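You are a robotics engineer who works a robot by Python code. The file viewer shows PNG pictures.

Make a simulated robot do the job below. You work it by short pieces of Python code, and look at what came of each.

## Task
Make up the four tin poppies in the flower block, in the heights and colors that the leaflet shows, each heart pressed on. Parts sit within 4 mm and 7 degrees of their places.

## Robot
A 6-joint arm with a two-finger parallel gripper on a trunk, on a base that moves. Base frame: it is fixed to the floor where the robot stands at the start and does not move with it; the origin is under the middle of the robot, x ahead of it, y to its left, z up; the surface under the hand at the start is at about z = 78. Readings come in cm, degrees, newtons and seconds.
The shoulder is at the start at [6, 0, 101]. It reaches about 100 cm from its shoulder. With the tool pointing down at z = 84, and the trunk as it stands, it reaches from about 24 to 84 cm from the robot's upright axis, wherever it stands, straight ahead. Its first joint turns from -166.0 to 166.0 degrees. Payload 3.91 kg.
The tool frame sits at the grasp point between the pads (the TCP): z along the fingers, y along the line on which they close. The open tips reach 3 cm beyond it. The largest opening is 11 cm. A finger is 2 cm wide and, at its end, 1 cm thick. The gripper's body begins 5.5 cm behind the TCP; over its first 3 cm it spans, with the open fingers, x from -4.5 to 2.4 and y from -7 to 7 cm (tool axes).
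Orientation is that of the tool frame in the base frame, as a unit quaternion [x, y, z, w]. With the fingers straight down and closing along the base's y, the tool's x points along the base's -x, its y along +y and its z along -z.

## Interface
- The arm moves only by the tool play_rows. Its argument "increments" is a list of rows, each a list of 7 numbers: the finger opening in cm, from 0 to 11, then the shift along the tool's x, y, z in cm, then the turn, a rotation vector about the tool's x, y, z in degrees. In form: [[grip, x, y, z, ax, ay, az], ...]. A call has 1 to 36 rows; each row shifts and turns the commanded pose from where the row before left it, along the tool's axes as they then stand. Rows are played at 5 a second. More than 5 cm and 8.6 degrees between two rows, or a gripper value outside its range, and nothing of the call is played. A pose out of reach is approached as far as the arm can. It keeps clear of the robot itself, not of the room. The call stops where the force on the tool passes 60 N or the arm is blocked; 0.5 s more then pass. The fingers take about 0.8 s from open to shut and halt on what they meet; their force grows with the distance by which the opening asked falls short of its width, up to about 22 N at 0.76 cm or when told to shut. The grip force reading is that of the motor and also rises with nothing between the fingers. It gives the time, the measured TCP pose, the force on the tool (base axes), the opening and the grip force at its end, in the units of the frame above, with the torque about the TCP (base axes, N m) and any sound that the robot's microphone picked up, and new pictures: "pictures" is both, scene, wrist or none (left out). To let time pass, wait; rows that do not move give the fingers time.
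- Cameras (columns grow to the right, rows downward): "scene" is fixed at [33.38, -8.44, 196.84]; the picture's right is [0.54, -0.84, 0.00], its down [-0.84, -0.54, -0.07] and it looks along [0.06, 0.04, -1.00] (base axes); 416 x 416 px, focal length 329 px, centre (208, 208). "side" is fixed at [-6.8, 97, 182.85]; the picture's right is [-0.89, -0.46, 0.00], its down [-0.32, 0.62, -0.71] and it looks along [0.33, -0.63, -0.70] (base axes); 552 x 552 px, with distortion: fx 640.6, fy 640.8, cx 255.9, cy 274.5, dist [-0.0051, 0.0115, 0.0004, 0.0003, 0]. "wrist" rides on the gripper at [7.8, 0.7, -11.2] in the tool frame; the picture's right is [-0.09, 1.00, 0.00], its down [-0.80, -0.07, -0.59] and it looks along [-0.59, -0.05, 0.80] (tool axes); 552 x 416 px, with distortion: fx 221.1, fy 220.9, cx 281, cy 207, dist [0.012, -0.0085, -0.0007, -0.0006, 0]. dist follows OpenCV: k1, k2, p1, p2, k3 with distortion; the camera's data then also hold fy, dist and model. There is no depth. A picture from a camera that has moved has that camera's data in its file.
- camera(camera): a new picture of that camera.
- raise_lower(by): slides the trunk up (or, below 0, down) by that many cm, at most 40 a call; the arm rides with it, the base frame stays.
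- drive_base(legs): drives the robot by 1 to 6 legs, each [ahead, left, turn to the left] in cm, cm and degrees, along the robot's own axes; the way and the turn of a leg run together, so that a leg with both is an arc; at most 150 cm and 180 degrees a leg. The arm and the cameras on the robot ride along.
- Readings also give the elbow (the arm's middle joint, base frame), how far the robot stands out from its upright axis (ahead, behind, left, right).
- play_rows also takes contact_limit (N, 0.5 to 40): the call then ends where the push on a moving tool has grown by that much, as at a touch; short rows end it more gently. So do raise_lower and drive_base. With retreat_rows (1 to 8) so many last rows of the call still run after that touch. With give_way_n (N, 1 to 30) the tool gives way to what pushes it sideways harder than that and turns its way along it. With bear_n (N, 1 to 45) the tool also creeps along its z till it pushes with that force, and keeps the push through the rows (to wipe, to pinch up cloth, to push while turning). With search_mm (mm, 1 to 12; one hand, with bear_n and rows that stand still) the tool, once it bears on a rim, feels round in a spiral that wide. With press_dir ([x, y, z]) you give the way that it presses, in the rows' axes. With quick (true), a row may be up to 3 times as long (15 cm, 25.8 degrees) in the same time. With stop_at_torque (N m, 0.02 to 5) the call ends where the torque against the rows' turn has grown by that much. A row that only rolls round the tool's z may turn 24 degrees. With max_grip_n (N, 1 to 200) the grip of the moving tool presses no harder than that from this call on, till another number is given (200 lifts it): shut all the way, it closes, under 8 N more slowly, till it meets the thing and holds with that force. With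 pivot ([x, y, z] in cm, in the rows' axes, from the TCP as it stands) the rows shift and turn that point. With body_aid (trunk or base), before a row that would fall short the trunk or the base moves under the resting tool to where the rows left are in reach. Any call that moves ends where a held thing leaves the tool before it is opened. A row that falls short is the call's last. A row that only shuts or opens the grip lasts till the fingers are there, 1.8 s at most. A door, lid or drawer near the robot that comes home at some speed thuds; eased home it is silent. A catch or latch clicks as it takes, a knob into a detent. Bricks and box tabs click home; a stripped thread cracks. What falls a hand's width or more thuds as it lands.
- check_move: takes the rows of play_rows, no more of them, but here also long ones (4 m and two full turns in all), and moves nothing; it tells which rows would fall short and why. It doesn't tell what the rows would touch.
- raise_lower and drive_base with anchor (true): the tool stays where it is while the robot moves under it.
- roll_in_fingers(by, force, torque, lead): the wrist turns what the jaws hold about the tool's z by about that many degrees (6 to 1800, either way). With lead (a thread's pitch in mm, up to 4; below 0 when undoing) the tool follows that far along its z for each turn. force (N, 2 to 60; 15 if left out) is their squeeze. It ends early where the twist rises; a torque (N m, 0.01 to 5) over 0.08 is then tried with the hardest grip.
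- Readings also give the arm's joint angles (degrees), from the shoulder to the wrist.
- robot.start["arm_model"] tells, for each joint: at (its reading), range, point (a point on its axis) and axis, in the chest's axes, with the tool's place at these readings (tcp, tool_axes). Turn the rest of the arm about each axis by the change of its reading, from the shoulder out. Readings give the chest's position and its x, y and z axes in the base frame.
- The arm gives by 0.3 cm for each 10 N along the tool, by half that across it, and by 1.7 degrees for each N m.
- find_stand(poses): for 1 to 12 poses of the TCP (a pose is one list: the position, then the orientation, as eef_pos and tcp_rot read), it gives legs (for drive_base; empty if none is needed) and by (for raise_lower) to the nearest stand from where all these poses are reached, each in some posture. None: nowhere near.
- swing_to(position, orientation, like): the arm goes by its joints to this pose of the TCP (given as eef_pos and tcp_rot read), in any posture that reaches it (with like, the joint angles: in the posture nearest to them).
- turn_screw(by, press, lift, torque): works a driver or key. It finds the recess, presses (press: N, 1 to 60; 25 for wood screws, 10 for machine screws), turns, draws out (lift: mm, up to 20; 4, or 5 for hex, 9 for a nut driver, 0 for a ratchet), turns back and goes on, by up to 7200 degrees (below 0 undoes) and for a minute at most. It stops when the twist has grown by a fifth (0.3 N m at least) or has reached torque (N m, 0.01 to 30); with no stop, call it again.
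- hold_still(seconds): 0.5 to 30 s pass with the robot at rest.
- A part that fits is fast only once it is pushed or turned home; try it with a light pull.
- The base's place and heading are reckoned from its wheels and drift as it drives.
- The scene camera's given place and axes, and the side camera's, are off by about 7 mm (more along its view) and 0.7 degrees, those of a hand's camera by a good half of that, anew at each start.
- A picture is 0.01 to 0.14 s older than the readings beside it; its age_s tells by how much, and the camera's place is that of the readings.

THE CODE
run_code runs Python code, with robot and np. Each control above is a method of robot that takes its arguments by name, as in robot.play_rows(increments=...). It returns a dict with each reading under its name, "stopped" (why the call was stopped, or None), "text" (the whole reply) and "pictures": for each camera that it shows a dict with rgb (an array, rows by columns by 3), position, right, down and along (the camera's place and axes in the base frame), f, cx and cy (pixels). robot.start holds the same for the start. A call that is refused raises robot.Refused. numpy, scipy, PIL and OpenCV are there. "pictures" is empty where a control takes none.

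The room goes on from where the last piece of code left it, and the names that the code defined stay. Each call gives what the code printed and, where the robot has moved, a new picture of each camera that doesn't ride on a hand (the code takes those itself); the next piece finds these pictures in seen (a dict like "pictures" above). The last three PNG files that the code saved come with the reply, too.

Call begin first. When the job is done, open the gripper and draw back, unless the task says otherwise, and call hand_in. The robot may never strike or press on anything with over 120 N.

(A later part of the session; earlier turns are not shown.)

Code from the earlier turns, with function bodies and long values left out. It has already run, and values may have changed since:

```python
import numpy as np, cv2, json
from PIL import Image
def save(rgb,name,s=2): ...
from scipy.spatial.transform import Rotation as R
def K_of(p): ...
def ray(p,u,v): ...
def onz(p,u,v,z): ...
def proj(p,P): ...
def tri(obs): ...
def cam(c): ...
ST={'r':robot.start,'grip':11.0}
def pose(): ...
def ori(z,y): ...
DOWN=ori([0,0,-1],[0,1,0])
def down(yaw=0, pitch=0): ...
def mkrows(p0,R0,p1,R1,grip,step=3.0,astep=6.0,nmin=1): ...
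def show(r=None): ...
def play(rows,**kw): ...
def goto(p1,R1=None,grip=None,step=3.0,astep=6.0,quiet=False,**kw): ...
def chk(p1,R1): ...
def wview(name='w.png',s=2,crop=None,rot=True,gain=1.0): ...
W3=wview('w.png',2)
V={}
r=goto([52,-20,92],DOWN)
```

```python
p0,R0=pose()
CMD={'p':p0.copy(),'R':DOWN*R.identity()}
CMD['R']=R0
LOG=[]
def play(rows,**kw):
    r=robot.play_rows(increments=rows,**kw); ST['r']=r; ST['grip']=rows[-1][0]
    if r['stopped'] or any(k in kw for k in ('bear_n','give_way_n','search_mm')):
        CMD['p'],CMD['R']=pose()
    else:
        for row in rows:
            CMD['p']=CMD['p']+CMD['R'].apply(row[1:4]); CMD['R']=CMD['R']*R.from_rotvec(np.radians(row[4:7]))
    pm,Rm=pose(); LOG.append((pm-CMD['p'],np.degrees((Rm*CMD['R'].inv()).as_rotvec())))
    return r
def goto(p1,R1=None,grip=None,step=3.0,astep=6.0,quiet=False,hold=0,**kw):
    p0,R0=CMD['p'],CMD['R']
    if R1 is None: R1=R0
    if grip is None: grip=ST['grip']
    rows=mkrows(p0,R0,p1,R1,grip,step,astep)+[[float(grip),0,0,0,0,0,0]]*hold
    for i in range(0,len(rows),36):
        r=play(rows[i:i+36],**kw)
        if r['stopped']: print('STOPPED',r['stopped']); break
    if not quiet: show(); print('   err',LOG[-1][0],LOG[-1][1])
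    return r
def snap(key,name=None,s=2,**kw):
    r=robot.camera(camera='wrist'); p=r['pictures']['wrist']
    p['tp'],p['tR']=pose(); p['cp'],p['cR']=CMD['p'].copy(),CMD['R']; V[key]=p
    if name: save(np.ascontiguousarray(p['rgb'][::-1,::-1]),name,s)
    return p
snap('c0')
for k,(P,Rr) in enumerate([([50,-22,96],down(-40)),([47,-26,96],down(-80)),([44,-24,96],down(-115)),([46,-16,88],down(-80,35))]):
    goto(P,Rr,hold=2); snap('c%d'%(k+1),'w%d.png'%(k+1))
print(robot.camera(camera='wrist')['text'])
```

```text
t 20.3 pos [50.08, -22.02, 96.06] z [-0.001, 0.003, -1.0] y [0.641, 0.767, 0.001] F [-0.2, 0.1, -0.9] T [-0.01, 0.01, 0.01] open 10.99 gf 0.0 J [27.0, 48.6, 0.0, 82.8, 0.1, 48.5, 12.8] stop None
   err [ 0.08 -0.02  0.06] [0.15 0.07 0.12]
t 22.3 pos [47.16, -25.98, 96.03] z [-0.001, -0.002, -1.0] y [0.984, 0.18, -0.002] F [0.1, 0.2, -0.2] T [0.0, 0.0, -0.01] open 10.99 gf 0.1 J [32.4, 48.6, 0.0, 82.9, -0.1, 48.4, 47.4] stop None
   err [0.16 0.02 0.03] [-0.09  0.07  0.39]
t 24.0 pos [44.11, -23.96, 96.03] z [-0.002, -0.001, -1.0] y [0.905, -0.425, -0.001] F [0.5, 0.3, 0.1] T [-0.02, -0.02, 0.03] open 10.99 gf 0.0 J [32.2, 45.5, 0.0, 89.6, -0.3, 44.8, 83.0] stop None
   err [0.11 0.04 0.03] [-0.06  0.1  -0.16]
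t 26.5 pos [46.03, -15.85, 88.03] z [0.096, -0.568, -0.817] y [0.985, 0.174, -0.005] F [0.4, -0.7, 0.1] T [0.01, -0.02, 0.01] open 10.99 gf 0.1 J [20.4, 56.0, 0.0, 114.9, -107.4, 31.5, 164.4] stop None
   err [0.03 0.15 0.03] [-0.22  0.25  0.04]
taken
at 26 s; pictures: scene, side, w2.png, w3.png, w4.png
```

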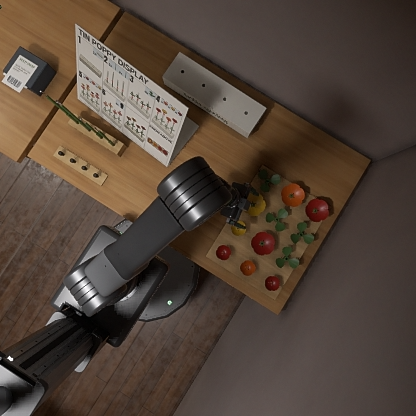

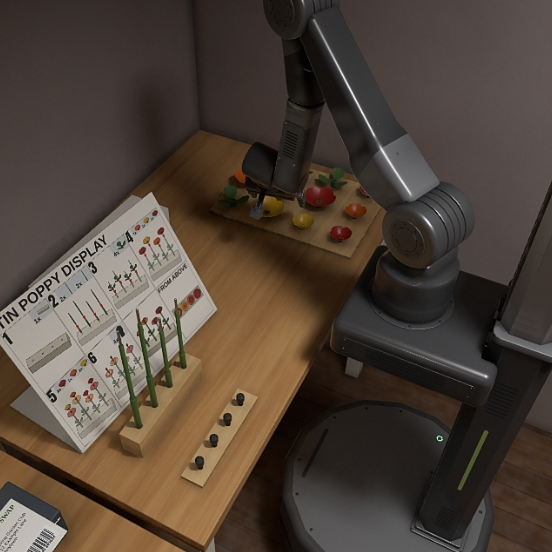

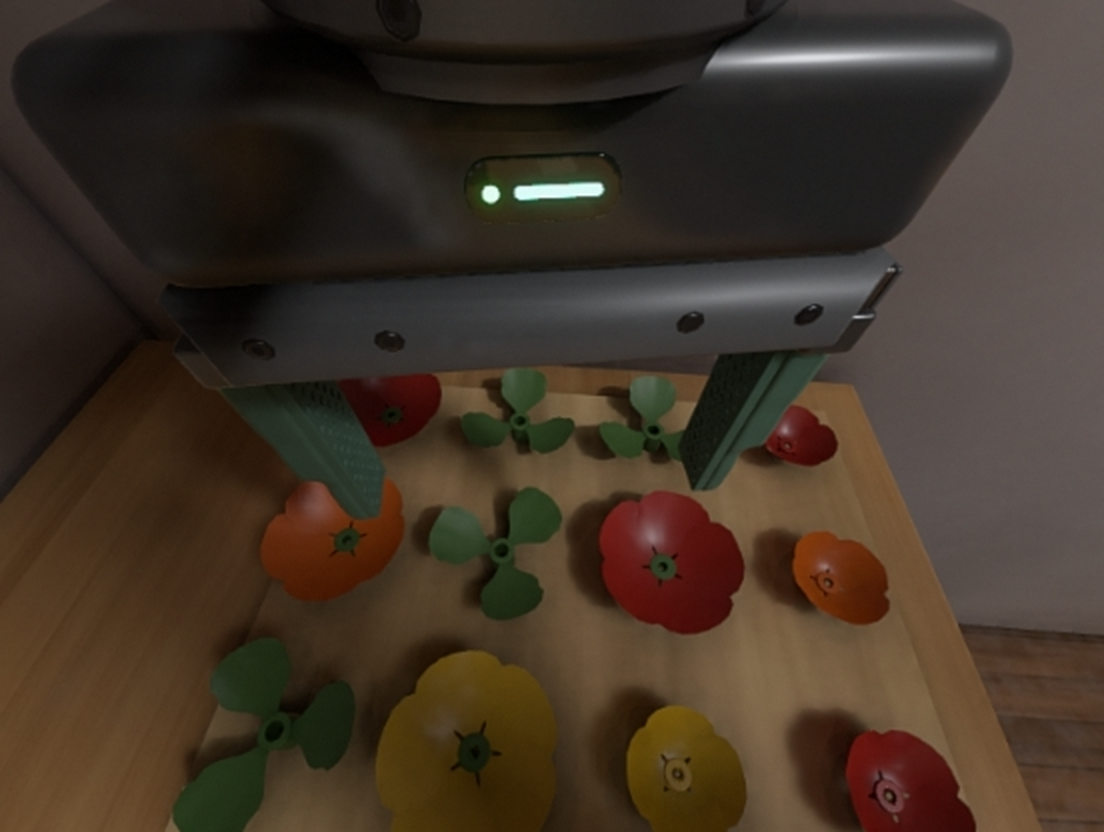

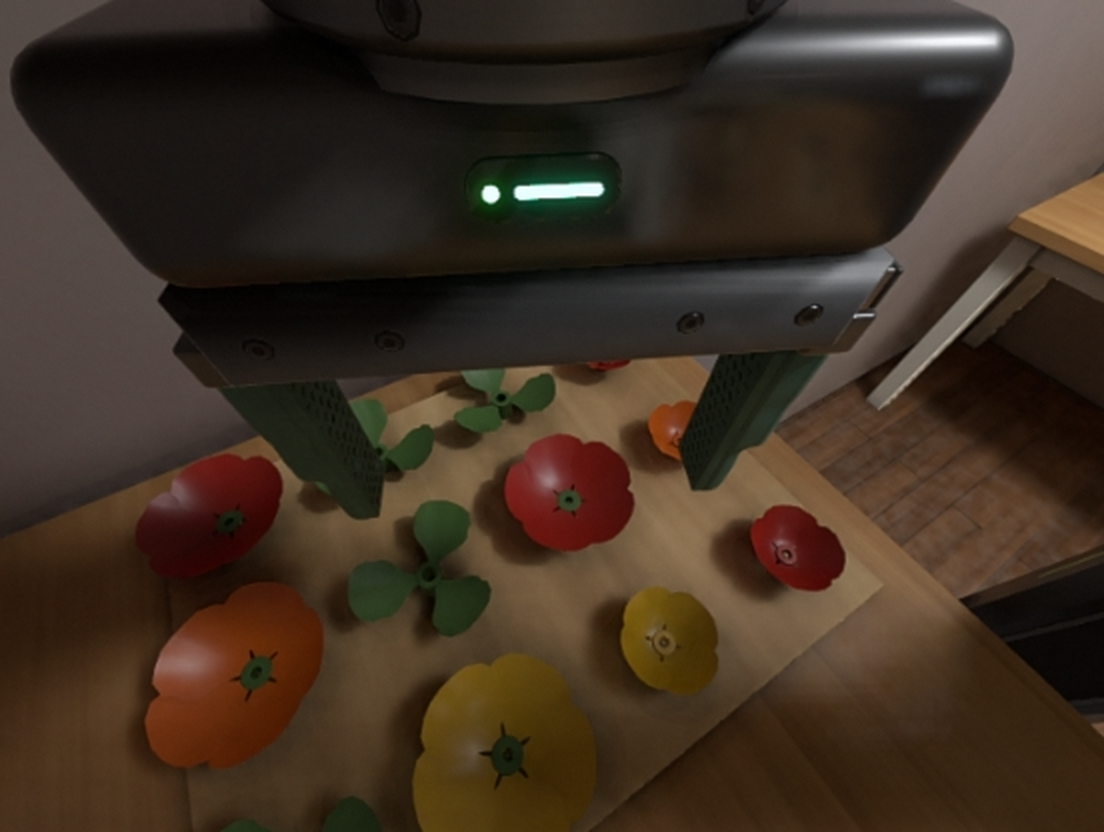

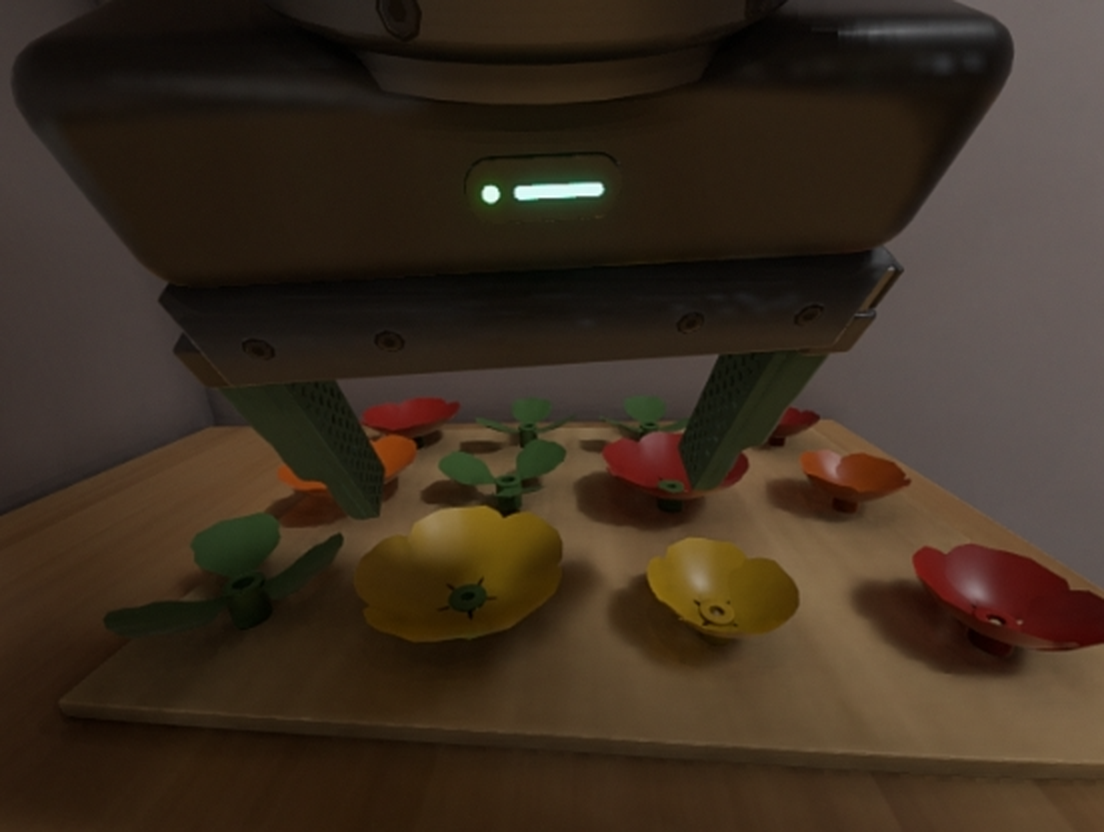

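```python
goto([46,-20,96],down(-60),hold=2); snap('c5')
goto([50,-24,96],down(35),hold=2); snap('c6','w1.png')
goto([46,-24,96],down(70),hold=2); snap('c7','w2.png')
goto([38,-24,94],down(0),hold=2); snap('c8','w3.png')
for k,p in V.items():
    if 'tp' in p:
        Ri=p['tR'].inv()
        print(k,Ri.apply(p['position']-p['tp']).round(3).tolist(),Ri.apply(p['right']).round(4).tolist(),Ri.apply(p['along']).round(4).tolist())
```

```text
t 28.4 pos [46.01, -19.84, 95.97] z [-0.001, -0.002, -1.0] y [0.866, 0.5, -0.002] F [0.8, -0.6, 0.0] T [0.03, -0.03, 0.01] open 10.99 gf 0.0 J [26.9, 44.9, 0.0, 91.3, -0.2, 43.8, 33.2] stop None
   err [ 0.01  0.16 -0.03] [-0.1   0.06 -0.  ]
t 32.1 pos [50.1, -23.97, 96.08] z [-0.001, -0.003, -1.0] y [-0.578, 0.816, -0.001] F [-0.4, 0.4, -0.3] T [-0.01, 0.0, -0.03] open 10.99 gf 0.1 J [28.8, 49.6, 0.0, 80.7, -0.3, 49.7, -63.9] stop None
   err [0.1  0.03 0.08] [-0.14  0.07  0.28]
t 34.0 pos [46.04, -24.04, 96.04] z [0.001, -0.002, -1.0] y [-0.94, 0.341, -0.002] F [-1.2, 0.8, 0.1] T [-0.01, -0.01, -0.02] open 10.99 gf 0.1 J [31.1, 46.8, 0.0, 86.8, -0.2, 46.3, -101.0] stop None
   err [ 0.04 -0.04  0.04] [-0.09 -0.07  0.05]
t 36.8 pos [38.0, -23.97, 94.19] z [0.0, -0.002, -1.0] y [-0.002, 1.0, -0.002] F [-0.2, -0.5, 0.0] T [0.02, 0.0, -0.02] open 10.99 gf 0.1 J [36.5, 44.4, 0.0, 98.1, -0.2, 37.4, -36.5] stop None
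   err [-0.    0.03  0.19] [-0.11 -0.    0.11]
c0 [7.921, 0.667, -11.189] [-0.0884, 0.9961, -0.0022] [-0.5911, -0.0507, 0.805]
c1 [7.917, 0.628, -11.049] [-0.087, 0.9962, -0.0021] [-0.5936, -0.0501, 0.8032]
c2 [7.738, 0.51, -11.051] [-0.0903, 0.9958, -0.0022] [-0.5918, -0.0518, 0.8043]
c3 [7.814, 0.574, -11.024] [-0.0862, 0.9963, 0.0023] [-0.5923, -0.053, 0.804]
c4 [7.755, 0.671, -11.048] [-0.0868, 0.9963, -0.0002] [-0.5933, -0.0515, 0.8034]
c5 [7.794, 0.561, -11.079] [-0.0882, 0.996, 0.0019] [-0.5909, -0.0538, 0.805]
c6 [7.904, 0.609, -10.961] [-0.0866, 0.9962, -0.0004] [-0.5922, -0.0512, 0.8042]
c7 [7.753, 0.672, -11.032] [-0.0865, 0.9963, -0.0009] [-0.592, -0.0507, 0.8043]
c8 [7.899, 0.664, -10.891] [-0.0856, 0.9963, 0.0006] [-0.5908, -0.0513, 0.8052]
at 37 s; pictures: scene, side, w1.png, w2.png, w3.png
```

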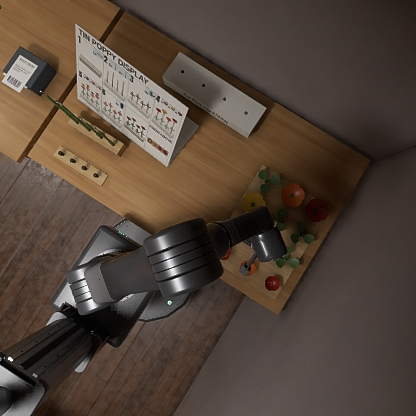

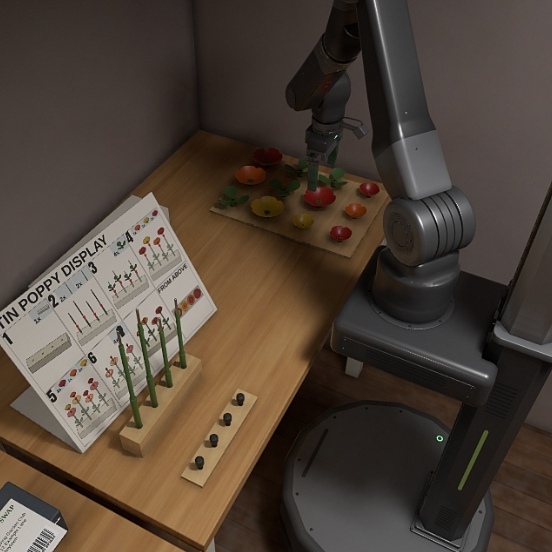

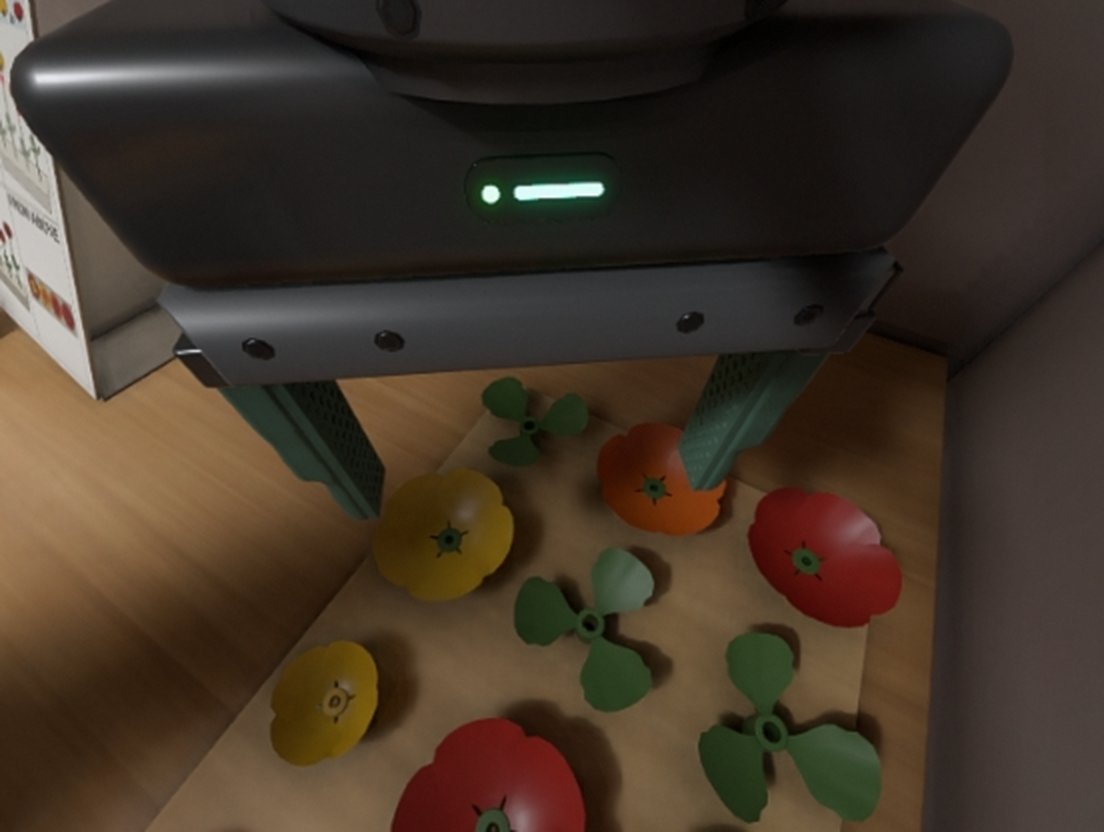

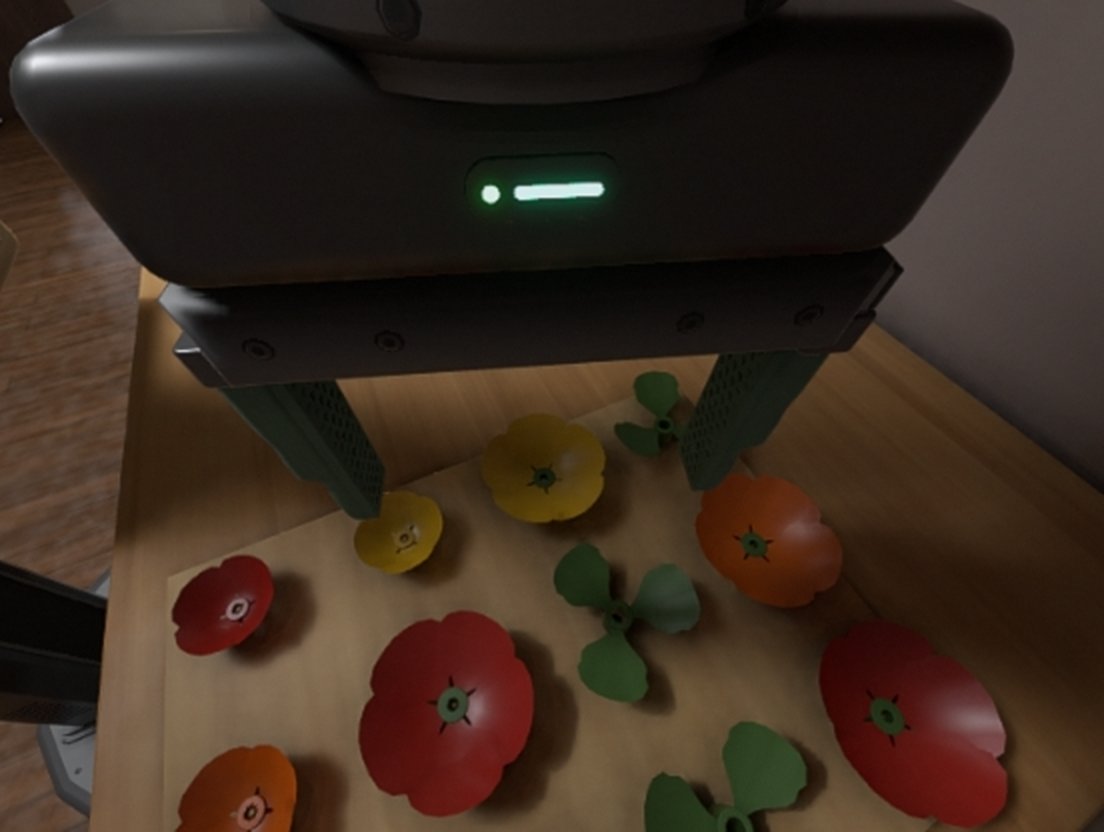

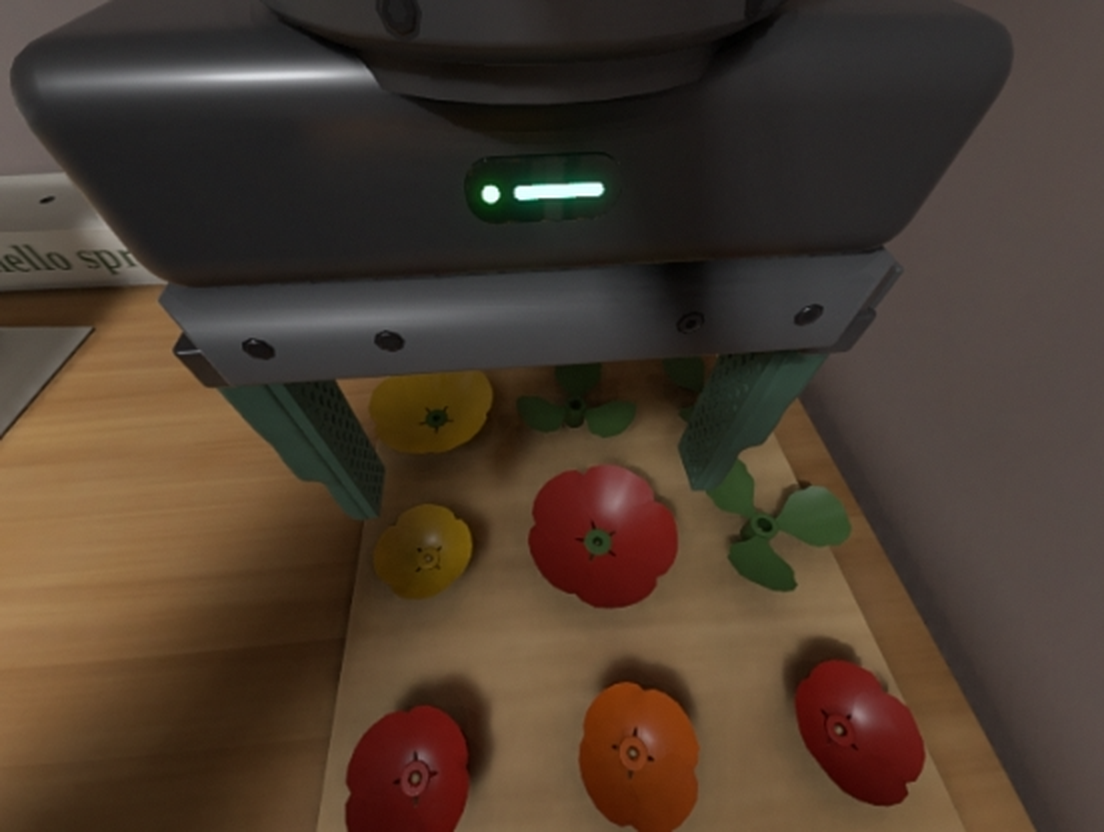

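```python
for k,p in V.items():
    if 'tp' in p:
        Ri=p['cR'].inv()
        print(k,Ri.apply(p['position']-p['cp']).round(3).tolist(),Ri.apply(p['right']).round(4).tolist(),Ri.apply(p['along']).round(4).tolist(), p['position'])
def U(x,y,s=2):  # from the displayed (rotated, scaled) picture to raw pixels
    return 551-((x+0.5)/s-0.5),415-((y+0.5)/s-0.5)
picks={
 'BY':{'t1':(506,596),'c0':(497,612),'c2':(474,751),'c3':(507,755),'c4':(466,598),'c6':(449,540),'c7':(544,477),'c8':(436,418)},
 'BO':{'t1':(611,471),'c0':(648,430),'c2':(346,541),'c3':(257,673),'c6':(654,488),'c7':(753,544)},
 'BR2':{'c0':(800,418),'c2':(392,414),'c3':(229,522),'c6':(806,560),'c7':(886,716)},
 'BR1':{'t1':(670,743),'c2':(663,566),'c3':(569,500),'c4':(671,487),'c7':(453,705),'c8':(598,541)},
 'SY':{'t1':(514,762),'c2':(677,774),'c3':(663,642),'c4':(716,611),'c6':(336,701),'c7':(405,537),'c8':(428,557)},
 'SR1':{'c2':(890,796),'c3':(786,553),'c7':(237,609),'c8':(415,778)},
 'SO':{'c2':(826,581),'c7':(252,810),'c8':(633,753)},
 'SR2':{'c2':(787,445),'c8':(840,730)},
 'L1':{'t1':(500,479),'c0':(491,440),'c2':(275,731),'c4':(246,582),'c6':(529,425),'c7':(665,425)},
 'L2':{'t1':(636,582),'c0':(697,591),'c2':(501,549),'c3':(429,573),'c4':(507,480),'c6':(590,623),'c7':(618,614),'c8':(576,405)},
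 'L3':{'t1':(762,568),'c0':(888,571),'c2':(519,422),'c6':(771,733)},
 'L4':{'t1':(822,724),'c2':(653,431),'c3':(502,398),'c8':(764,525)},
}
for n,d in picks.items():
    print(n,tri([(V[k],*U(*xy)) for k,xy in d.items()]))
```

```text
c0 [7.921, 0.667, -11.189] [-0.0884, 0.9961, -0.0022] [-0.5911, -0.0507, 0.805] [ 44.01 -19.31 103.04]
c1 [7.816, 0.634, -11.13] [-0.0849, 0.9964, -0.0031] [-0.5916, -0.0479, 0.8048] [ 44.42 -16.49 107.13]
c2 [7.747, 0.635, -11.07] [-0.0835, 0.9964, -0.0008] [-0.5932, -0.0491, 0.8035] [ 46.28 -18.26 107.07]
c3 [7.913, 0.69, -11.04] [-0.089, 0.996, 0.0032] [-0.5935, -0.0556, 0.8029] [ 47.97 -17.12 107.04]
c4 [7.89, 0.742, -11.128] [-0.0834, 0.9965, 0.0033] [-0.5959, -0.0525, 0.8014] [44.5  -3.22 92.59]
c5 [7.939, 0.669, -11.04] [-0.0882, 0.996, 0.0035] [-0.5917, -0.0552, 0.8043] [ 42.61 -12.79 107.04]
c6 [7.78, 0.552, -11.06] [-0.0818, 0.9966, 0.0011] [-0.5904, -0.0494, 0.8056] [ 43.31 -28.01 107.06]
c7 [7.765, 0.632, -11.08] [-0.0857, 0.9964, 0.0008] [-0.5912, -0.0515, 0.8049] [ 42.75 -31.08 107.08]
c8 [7.9, 0.7, -11.08] [-0.0836, 0.9965, 0.0026] [-0.5909, -0.0517, 0.8051] [ 30.1  -23.3  105.08]
BY (array([ 49.42, -17.64,  79.73]), [0.05, 0.1, 0.16, 0.08, 0.33, 0.16, 0.14, 0.24])
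BO (array([ 59.55, -27.59,  79.42]), [0.12, 0.05, 0.14, 0.07, 0.07, 0.16])
BR2 (array([ 59.57, -37.61,  79.54]), [0.05, 0.15, 0.13, 0.03, 0.18])
BR1 (array([ 39.52, -27.67,  79.74]), [0.08, 0.12, 0.09, 0.28, 0.18, 0.2])
SY (array([ 39.49, -17.74,  79.48]), [0.13, 0.14, 0.11, 0.29, 0.15, 0.14, 0.25])
SR1 (array([ 29.35, -17.74,  79.19]), [0.14, 0.07, 0.14, 0.14])
SO (array([ 29.48, -27.73,  79.24]), [0.26, 0.13, 0.14])
SR2 (array([ 29.46, -37.93,  78.89]), [0.12, 0.12])
L1 (array([ 59.26, -17.64,  80.27]), [0.12, 0.12, 0.12, 0.15, 0.1, 0.12])
L2 (array([ 49.45, -27.61,  80.12]), [0.08, 0.12, 0.2, 0.07, 0.31, 0.1, 0.19, 0.19])
L3 (array([ 49.65, -37.88,  79.53]), [0.02, 0.04, 0.1, 0.09])
L4 (array([ 39.54, -37.71,  79.78]), [0.02, 0.13, 0.07, 0.07])
at 37 s; pictures: none, as the robot has not moved
```

```python
from scipy.optimize import least_squares
def corr(p,x):
    M=np.c_[p['right'],p['down'],p['along']]
    u,s,vt=np.linalg.svd(M);M=u@vt
    q=dict(p); q['position']=np.array(p['position'])+M@x[:3]
    M2=M@R.from_rotvec(np.radians(x[3:6])).as_matrix()
    q['right'],q['down'],q['along']=M2.T
    return q
names=list(picks)
X0=np.array([tri([(V[k],*U(*xy)) for k,xy in picks[n].items()])[0] for n in names])
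def res(x):
    out=[]
    C={k:corr(V[k],x[:6]) for k in V}
    for i,n in enumerate(names):
        for k,xy in picks[n].items():
            out+=list(proj(C[k],x[6+3*i:9+3*i])-np.array(U(*xy)))
    return np.array(out)
s=least_squares(res,np.r_[np.zeros(6),X0.ravel()],loss='soft_l1')
print(s.x[:6],np.sqrt(np.mean(s.fun**2)))
cov=np.linalg.inv(s.jac.T@s.jac)*np.mean(s.fun**2);print(np.sqrt(np.diag(cov))[:6])
for i,n in enumerate(names): print(n,s.x[6+3*i:9+3*i])
j=0;per={}
for n in names:
    for k in picks[n]: per.setdefault(k,[]).append(s.fun[j:j+2]); j+=2
for k in per: print(k,np.mean(per[k],0),np.std(per[k],0))
HE=s.x[:6].copy()
```

```text
[-0.15  0.51 -0.71  0.01 -0.14  0.48] 0.5241906128831779
[0.07 0.1  0.09 0.14 0.14 0.11]
BY [ 49.51 -17.66  80.24]
BO [ 59.54 -27.74  80.21]
BR2 [ 59.36 -37.7   80.5 ]
BR1 [ 39.38 -27.71  80.26]
SY [ 39.45 -17.65  79.98]
SR1 [ 29.36 -17.64  79.98]
SO [ 29.39 -27.66  80.  ]
SR2 [ 29.3  -37.81  79.81]
L1 [ 59.57 -17.72  80.72]
L2 [ 49.43 -27.74  80.71]
L3 [ 49.46 -37.93  80.46]
L4 [ 39.35 -37.72  80.62]
t1 [0.28 0.38] [0.28 0.32]
c0 [0.19 0.38] [0.36 0.29]
c2 [-0.4  -0.46] [0.35 0.42]
c3 [0.48 0.58] [0.33 0.33]
c4 [-0.59 -0.09] [0.64 0.17]
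c6 [0.67 0.04] [0.33 0.18]
c7 [-0.43 -0.47] [0.28 0.39]
c8 [0.08 0.06] [0.2  0.25]
at 37 s; pictures: none, as the robot has not moved
```

```python
goto([45,0,96],down(0),hold=2)
def setgrip(g,n=5,**kw):
    r=play([[float(g),0,0,0,0,0,0]]*n,**kw); return r
def crop(p,box,s=8,name=None,gain=1.0,pts=None,grid=10,gamma=1.0):
    # box in raw pixels (u0,v0,u1,v1); shown rotated for wrist; ticks labelled in raw pixels
    u0,v0,u1,v1=[int(round(b)) for b in box]
    H,W=p['rgb'].shape[:2];u0=max(u0,0);v0=max(v0,0);u1=min(u1,W);v1=min(v1,H)
    im=p['rgb'][v0:v1,u0:u1].astype(np.float32)/255
    im=(np.clip(im*gain,0,1)**gamma*255).astype(np.uint8)
    im=cv2.resize(im,None,fx=s,fy=s,interpolation=cv2.INTER_CUBIC)
    rot=(H==416 and W==552)
    if rot: im=np.ascontiguousarray(im[::-1,::-1])
    def T(u,v):
        x=(u-u0+0.5)*s-0.5;y=(v-v0+0.5)*s-0.5
        if rot: x=im.shape[1]-1-x;y=im.shape[0]-1-y
        return int(round(x)),int(round(y))
    if grid:
        for u in range((u0//grid+1)*grid,u1,grid):
            x,_=T(u,v0);cv2.line(im,(x,0),(x,8),(255,255,255),1);cv2.putText(im,str(u),(x-12,20),0,0.38,(0,255,255),1)
        for v in range((v0//grid+1)*grid,v1,grid):
            _,y=T(u0,v);cv2.line(im,(0,y),(8,y),(255,255,255),1);cv2.putText(im,str(v),(10,y+4),0,0.38,(0,255,255),1)
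    for q in (pts or []):
        uv=np.atleast_2d(q[0]);col=q[1]
        for u,v in uv: cv2.circle(im,T(u,v),q[2] if len(q)>2 else 2,col,-1)
    if name: Image.fromarray(im).save(name)
    return im
def stack(ims,name,ncol=None):
    ncol=ncol or len(ims)
    h=max(i.shape[0] for i in ims);w=max(i.shape[1] for i in ims)
    nr=(len(ims)+ncol-1)//ncol
    out=np.zeros((nr*(h+4),ncol*(w+4),3),np.uint8)
    for j,i in enumerate(ims):
        out[(j//ncol)*(h+4):(j//ncol)*(h+4)+i.shape[0],(j%ncol)*(w+4):(j%ncol)*(w+4)+i.shape[1]]=i
    Image.fromarray(out).save(name)
NOM={'position':np.array([7.83,0.655,-11.08]),'right':np.array([-0.0872,0.9962,0]),'along':np.array([-0.5922,-0.0518,0.8041]),'f':221.1,'fy':220.9,'cx':281.,'cy':207.,'dist':V['c0']['dist']}
NOM['down']=np.cross(NOM['along'],NOM['right'])
ims=[]
for g in [11,5,1]:
    r=setgrip(g,7); p=snap('f%d'%g); p['open']=r['opening']; print(r['opening'])
    o=r['opening']/2
    P=[[x,sg*o,z] for sg in (1,-1) for x in (1,-1) for z in (3,)]
    ims.append(crop(p,(180,145,390,225),6,gain=2,pts=[(proj(NOM,P),(255,0,0)),(proj(corr(NOM,HE),P),(0,0,255))]))
stack(ims,'a.png',1)
```

```text
t 39.8 pos [44.95, 0.13, 95.86] z [0.0, -0.004, -1.0] y [-0.008, 1.0, -0.004] F [0.1, 0.3, 0.9] T [0.01, -0.01, -0.01] open 10.99 gf 0.0 J [1.8, 38.4, 0.0, 107.1, -0.3, 34.6, -1.9] stop None
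   err [-0.05  0.13 -0.14] [-0.23 -0.    0.46]
10.99
4.97
0.91
at 46 s; pictures: scene, side, a.png
```

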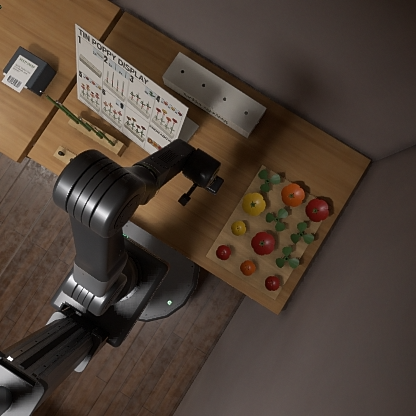

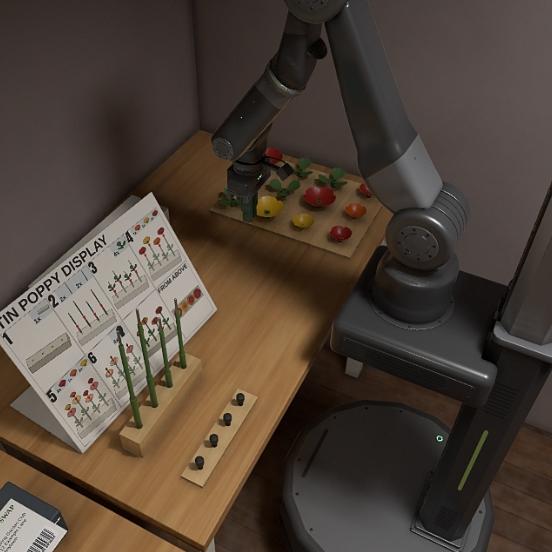

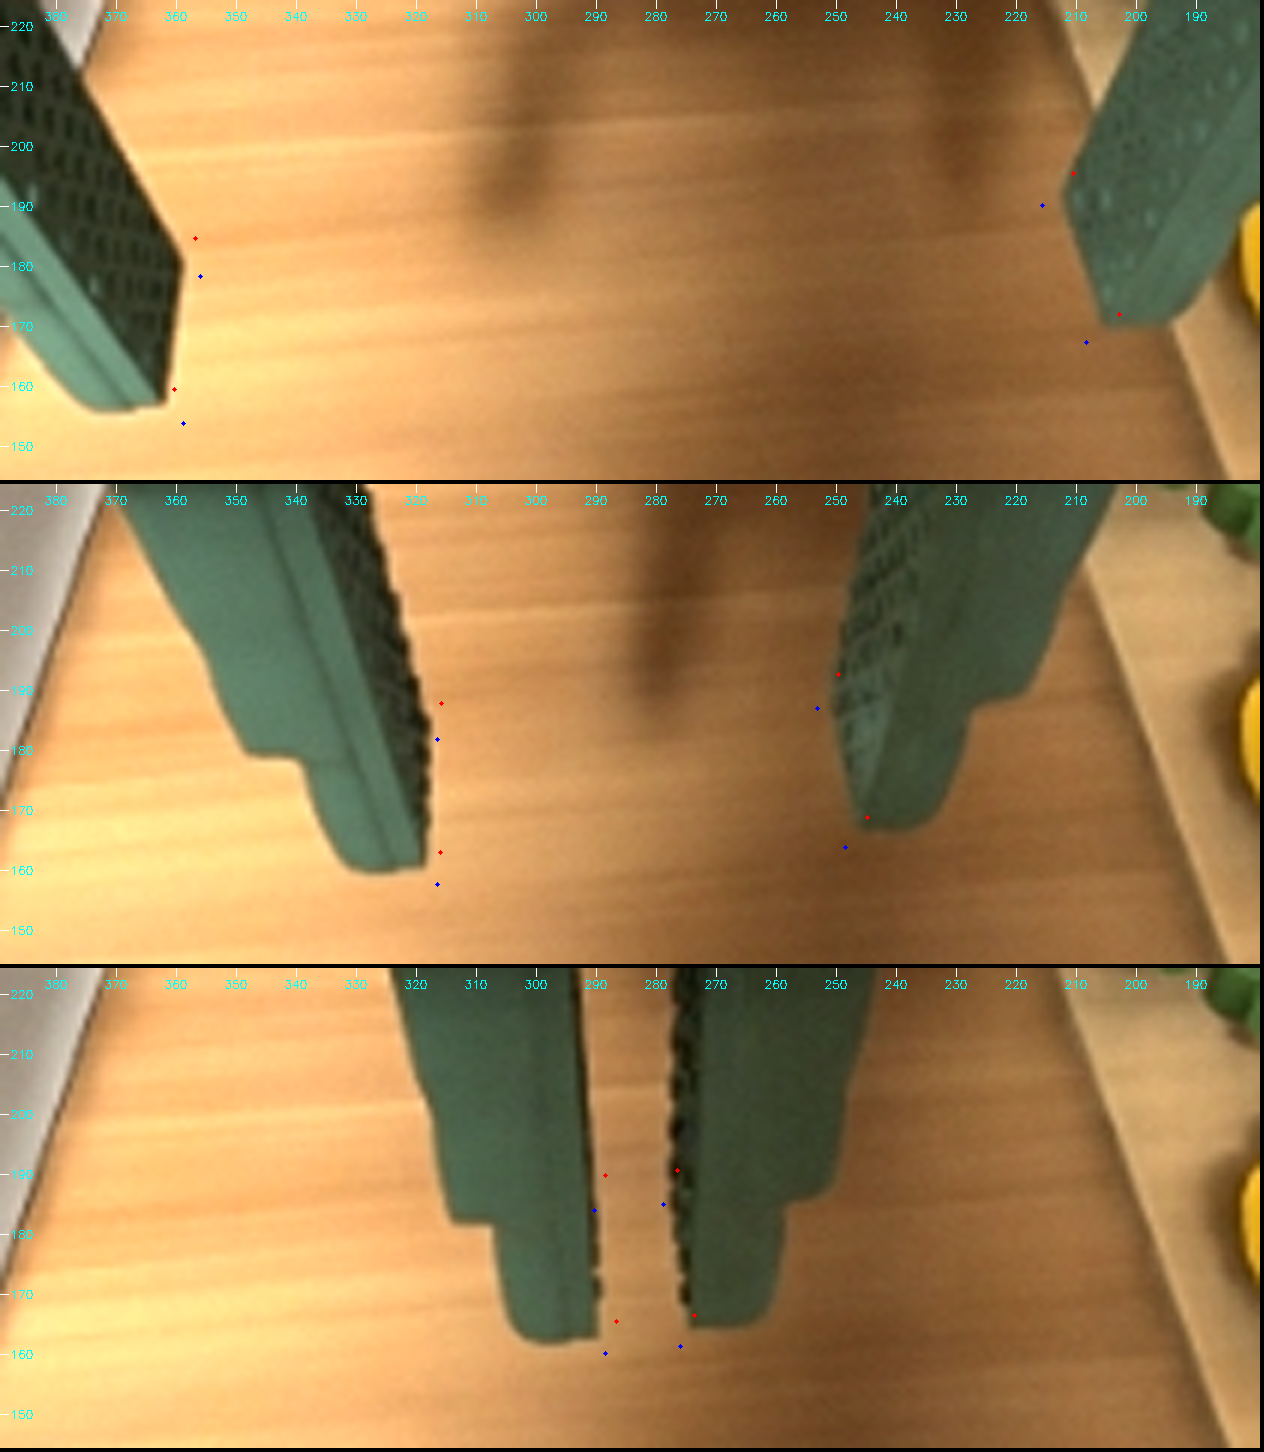

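```python
fing=[(10.99,1,1,361.7,157.2),(10.99,1,-1,358.7,180.3),(10.99,-1,1,205.0,170.2),(10.99,-1,-1,212.3,192.3),(4.97,1,1,318.3,160.8),(4.97,-1,1,246,167.2),(0.91,1,1,289.7,162.8),(0.91,-1,1,274.3,164.5)]
# nominal mount from mean of views
ks=[k for k in V if 'tp' in V[k]]
NOM['position']=np.mean([V[k]['tR'].inv().apply(V[k]['position']-V[k]['tp']) for k in ks]+[V[k]['cR'].inv().apply(V[k]['position']-V[k]['cp']) for k in ks],0)
Mm=R.from_matrix([V[k]['tR'].inv().as_matrix()@np.c_[V[k]['right'],V[k]['down'],V[k]['along']] for k in ks]).mean().as_matrix()
NOM['right'],NOM['down'],NOM['along']=Mm.T
print(NOM['position'],Mm.T.round(4).tolist())
vk=['t1','c0','c2','c3','c4','c6','c7','c8']
def res(x):
    out=[];he=x[:6];w,zt,dl=x[6:9];X=x[9:9+36].reshape(-1,3);pv=x[45:].reshape(-1,6)
    C={k:corr(corr(V[k],he),pv[i]) for i,k in enumerate(vk)}
    for i,n in enumerate(names):
        for k,xy in picks[n].items():
            out+=list((proj(C[k],X[i])-np.array(U(*xy)))/0.35)
    c=corr(NOM,he)
    for o,sg,sx,u,v in fing: out+=list((proj(c,[sx*w,sg*(o+dl)/2,zt])-[u,v])/0.4)
    out+=list((pv/[.06,.06,.06,.1,.1,.1]).ravel())+[(w-1)/0.1,(zt-3)/0.07]+list(he/[.3,.3,.4,.4,.4,.4])
    return np.array(out)
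s=least_squares(res,np.r_[HE,1,3,.2,X0.ravel(),np.zeros(6*len(vk))],loss='soft_l1')
print(s.x[:9],np.sqrt(np.mean(s.fun**2)))
cov=np.linalg.inv(s.jac.T@s.jac);print(np.sqrt(np.diag(cov))[:9])
PARTS={n:s.x[9+3*i:12+3*i] for i,n in enumerate(names)}
for n in PARTS: print(n,PARTS[n])
print(s.x[45:].reshape(-1,6))
HE=s.x[:6].copy(); TC=corr(NOM,HE); print(TC['position'])
```

```text
[  7.83   0.63 -11.03] [[-0.0879, 0.9961, -0.0005], [-0.8013, -0.071, -0.594], [-0.5918, -0.0518, 0.8045]]
[-0.08  0.3  -0.35 -0.02 -0.09  0.25  0.94  2.99  0.19] 0.6562282215969214
[0.04 0.06 0.08 0.13 0.14 0.12 0.02 0.07 0.04]
BY [ 49.45 -17.68  80.1 ]
BO [ 59.43 -27.63  80.09]
BR2 [ 59.35 -37.55  80.28]
BR1 [ 39.46 -27.69  80.08]
SY [ 39.49 -17.69  79.86]
SR1 [ 29.47 -17.73  79.84]
SO [ 29.53 -27.67  79.78]
SR2 [ 29.51 -37.6   79.83]
L1 [ 59.35 -17.69  80.59]
L2 [ 49.42 -27.66  80.54]
L3 [ 49.48 -37.68  80.36]
L4 [ 39.46 -37.55  80.54]
[[ 0.01  0.01 -0.   -0.02  0.01  0.03]
 [-0.03 -0.    0.04  0.01  0.01 -0.04]
 [-0.04 -0.04 -0.04  0.06 -0.09  0.01]
 [ 0.02  0.04 -0.01 -0.03 -0.01  0.08]
 [-0.09 -0.04 -0.    0.02 -0.06 -0.01]
 [ 0.06  0.03 -0.01 -0.    0.07  0.05]
 [-0.04  0.   -0.02  0.02 -0.04 -0.09]
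 [-0.02  0.03  0.04 -0.09  0.01 -0.03]]
[  7.81   0.54 -11.5 ]
at 46 s; pictures: none, as the robot has not moved
```

```python
def snap(key,name=None,s=2,**kw):
    r=robot.camera(camera='wrist'); p=corr(r['pictures']['wrist'],HE)
    p['tp'],p['tR']=pose(); p['cp'],p['cR']=CMD['p'].copy(),CMD['R']; p['open']=ST['r']['opening']; V[key]=p
    # tool pose implied by the camera's data
    Mc=np.c_[p['right'],p['down'],p['along']];Mt=np.c_[TC['right'],TC['down'],TC['along']]
    p['kR']=R.from_matrix(Mc@Mt.T); p['kp']=p['position']-p['kR'].apply(TC['position'])
    if name: save(np.ascontiguousarray(p['rgb'][::-1,::-1]),name,s)
    return p
for k in list(V): 
    if not V[k].get('corrd'): V[k]=corr(V[k],HE); V[k]['corrd']=True
goto([70,0,102],DOWN,grip=11,hold=2); snap('b1')
goto([76,3,94],DOWN,hold=2); snap('b2','w1.png')
goto([76,14,100],DOWN,hold=2); snap('b3','w2.png')
goto([76,25,100],DOWN,hold=2); snap('b4','w3.png')
```

```text
t 48.3 pos [69.92, 0.16, 101.98] z [-0.004, -0.006, -1.0] y [-0.008, 1.0, -0.006] F [0.2, -0.1, 0.8] T [0.04, -0.02, 0.04] open 10.99 gf 0.1 J [0.9, 55.2, 0.0, 56.9, -0.4, 68.1, -1.1] stop None
   err [-0.08  0.16 -0.02] [-0.34  0.23  0.46]
t 49.6 pos [75.94, 3.28, 93.81] z [-0.004, -0.008, -1.0] y [-0.008, 1.0, -0.008] F [0.0, 0.7, -0.3] T [0.0, -0.03, 0.02] open 10.99 gf 0.1 J [-1.6, 68.3, 0.0, 43.5, -0.4, 68.3, 1.4] stop None
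   err [-0.06  0.28 -0.19] [-0.46  0.23  0.46]
t 51.1 pos [75.83, 14.36, 99.82] z [-0.002, -0.008, -1.0] y [-0.004, 1.0, -0.008] F [0.2, 0.3, 0.1] T [0.01, 0.0, -0.01] open 10.99 gf 0.0 J [-10.7, 64.2, 0.0, 41.9, -0.4, 74.1, 10.5] stop None
   err [-0.17  0.36 -0.18] [-0.46  0.11  0.23]
t 53.2 pos [75.89, 25.28, 99.63] z [-0.004, -0.006, -1.0] y [-0.006, 1.0, -0.006] F [-0.5, 0.5, 0.0] T [-0.03, 0.0, -0.04] open 10.99 gf 0.1 J [-19.2, 67.1, 0.0, 35.9, -0.3, 77.2, 19.0] stop None
   err [-0.11  0.28 -0.37] [-0.34  0.23  0.34]
at 53 s; pictures: scene, side, w1.png, w2.png, w3.png
```

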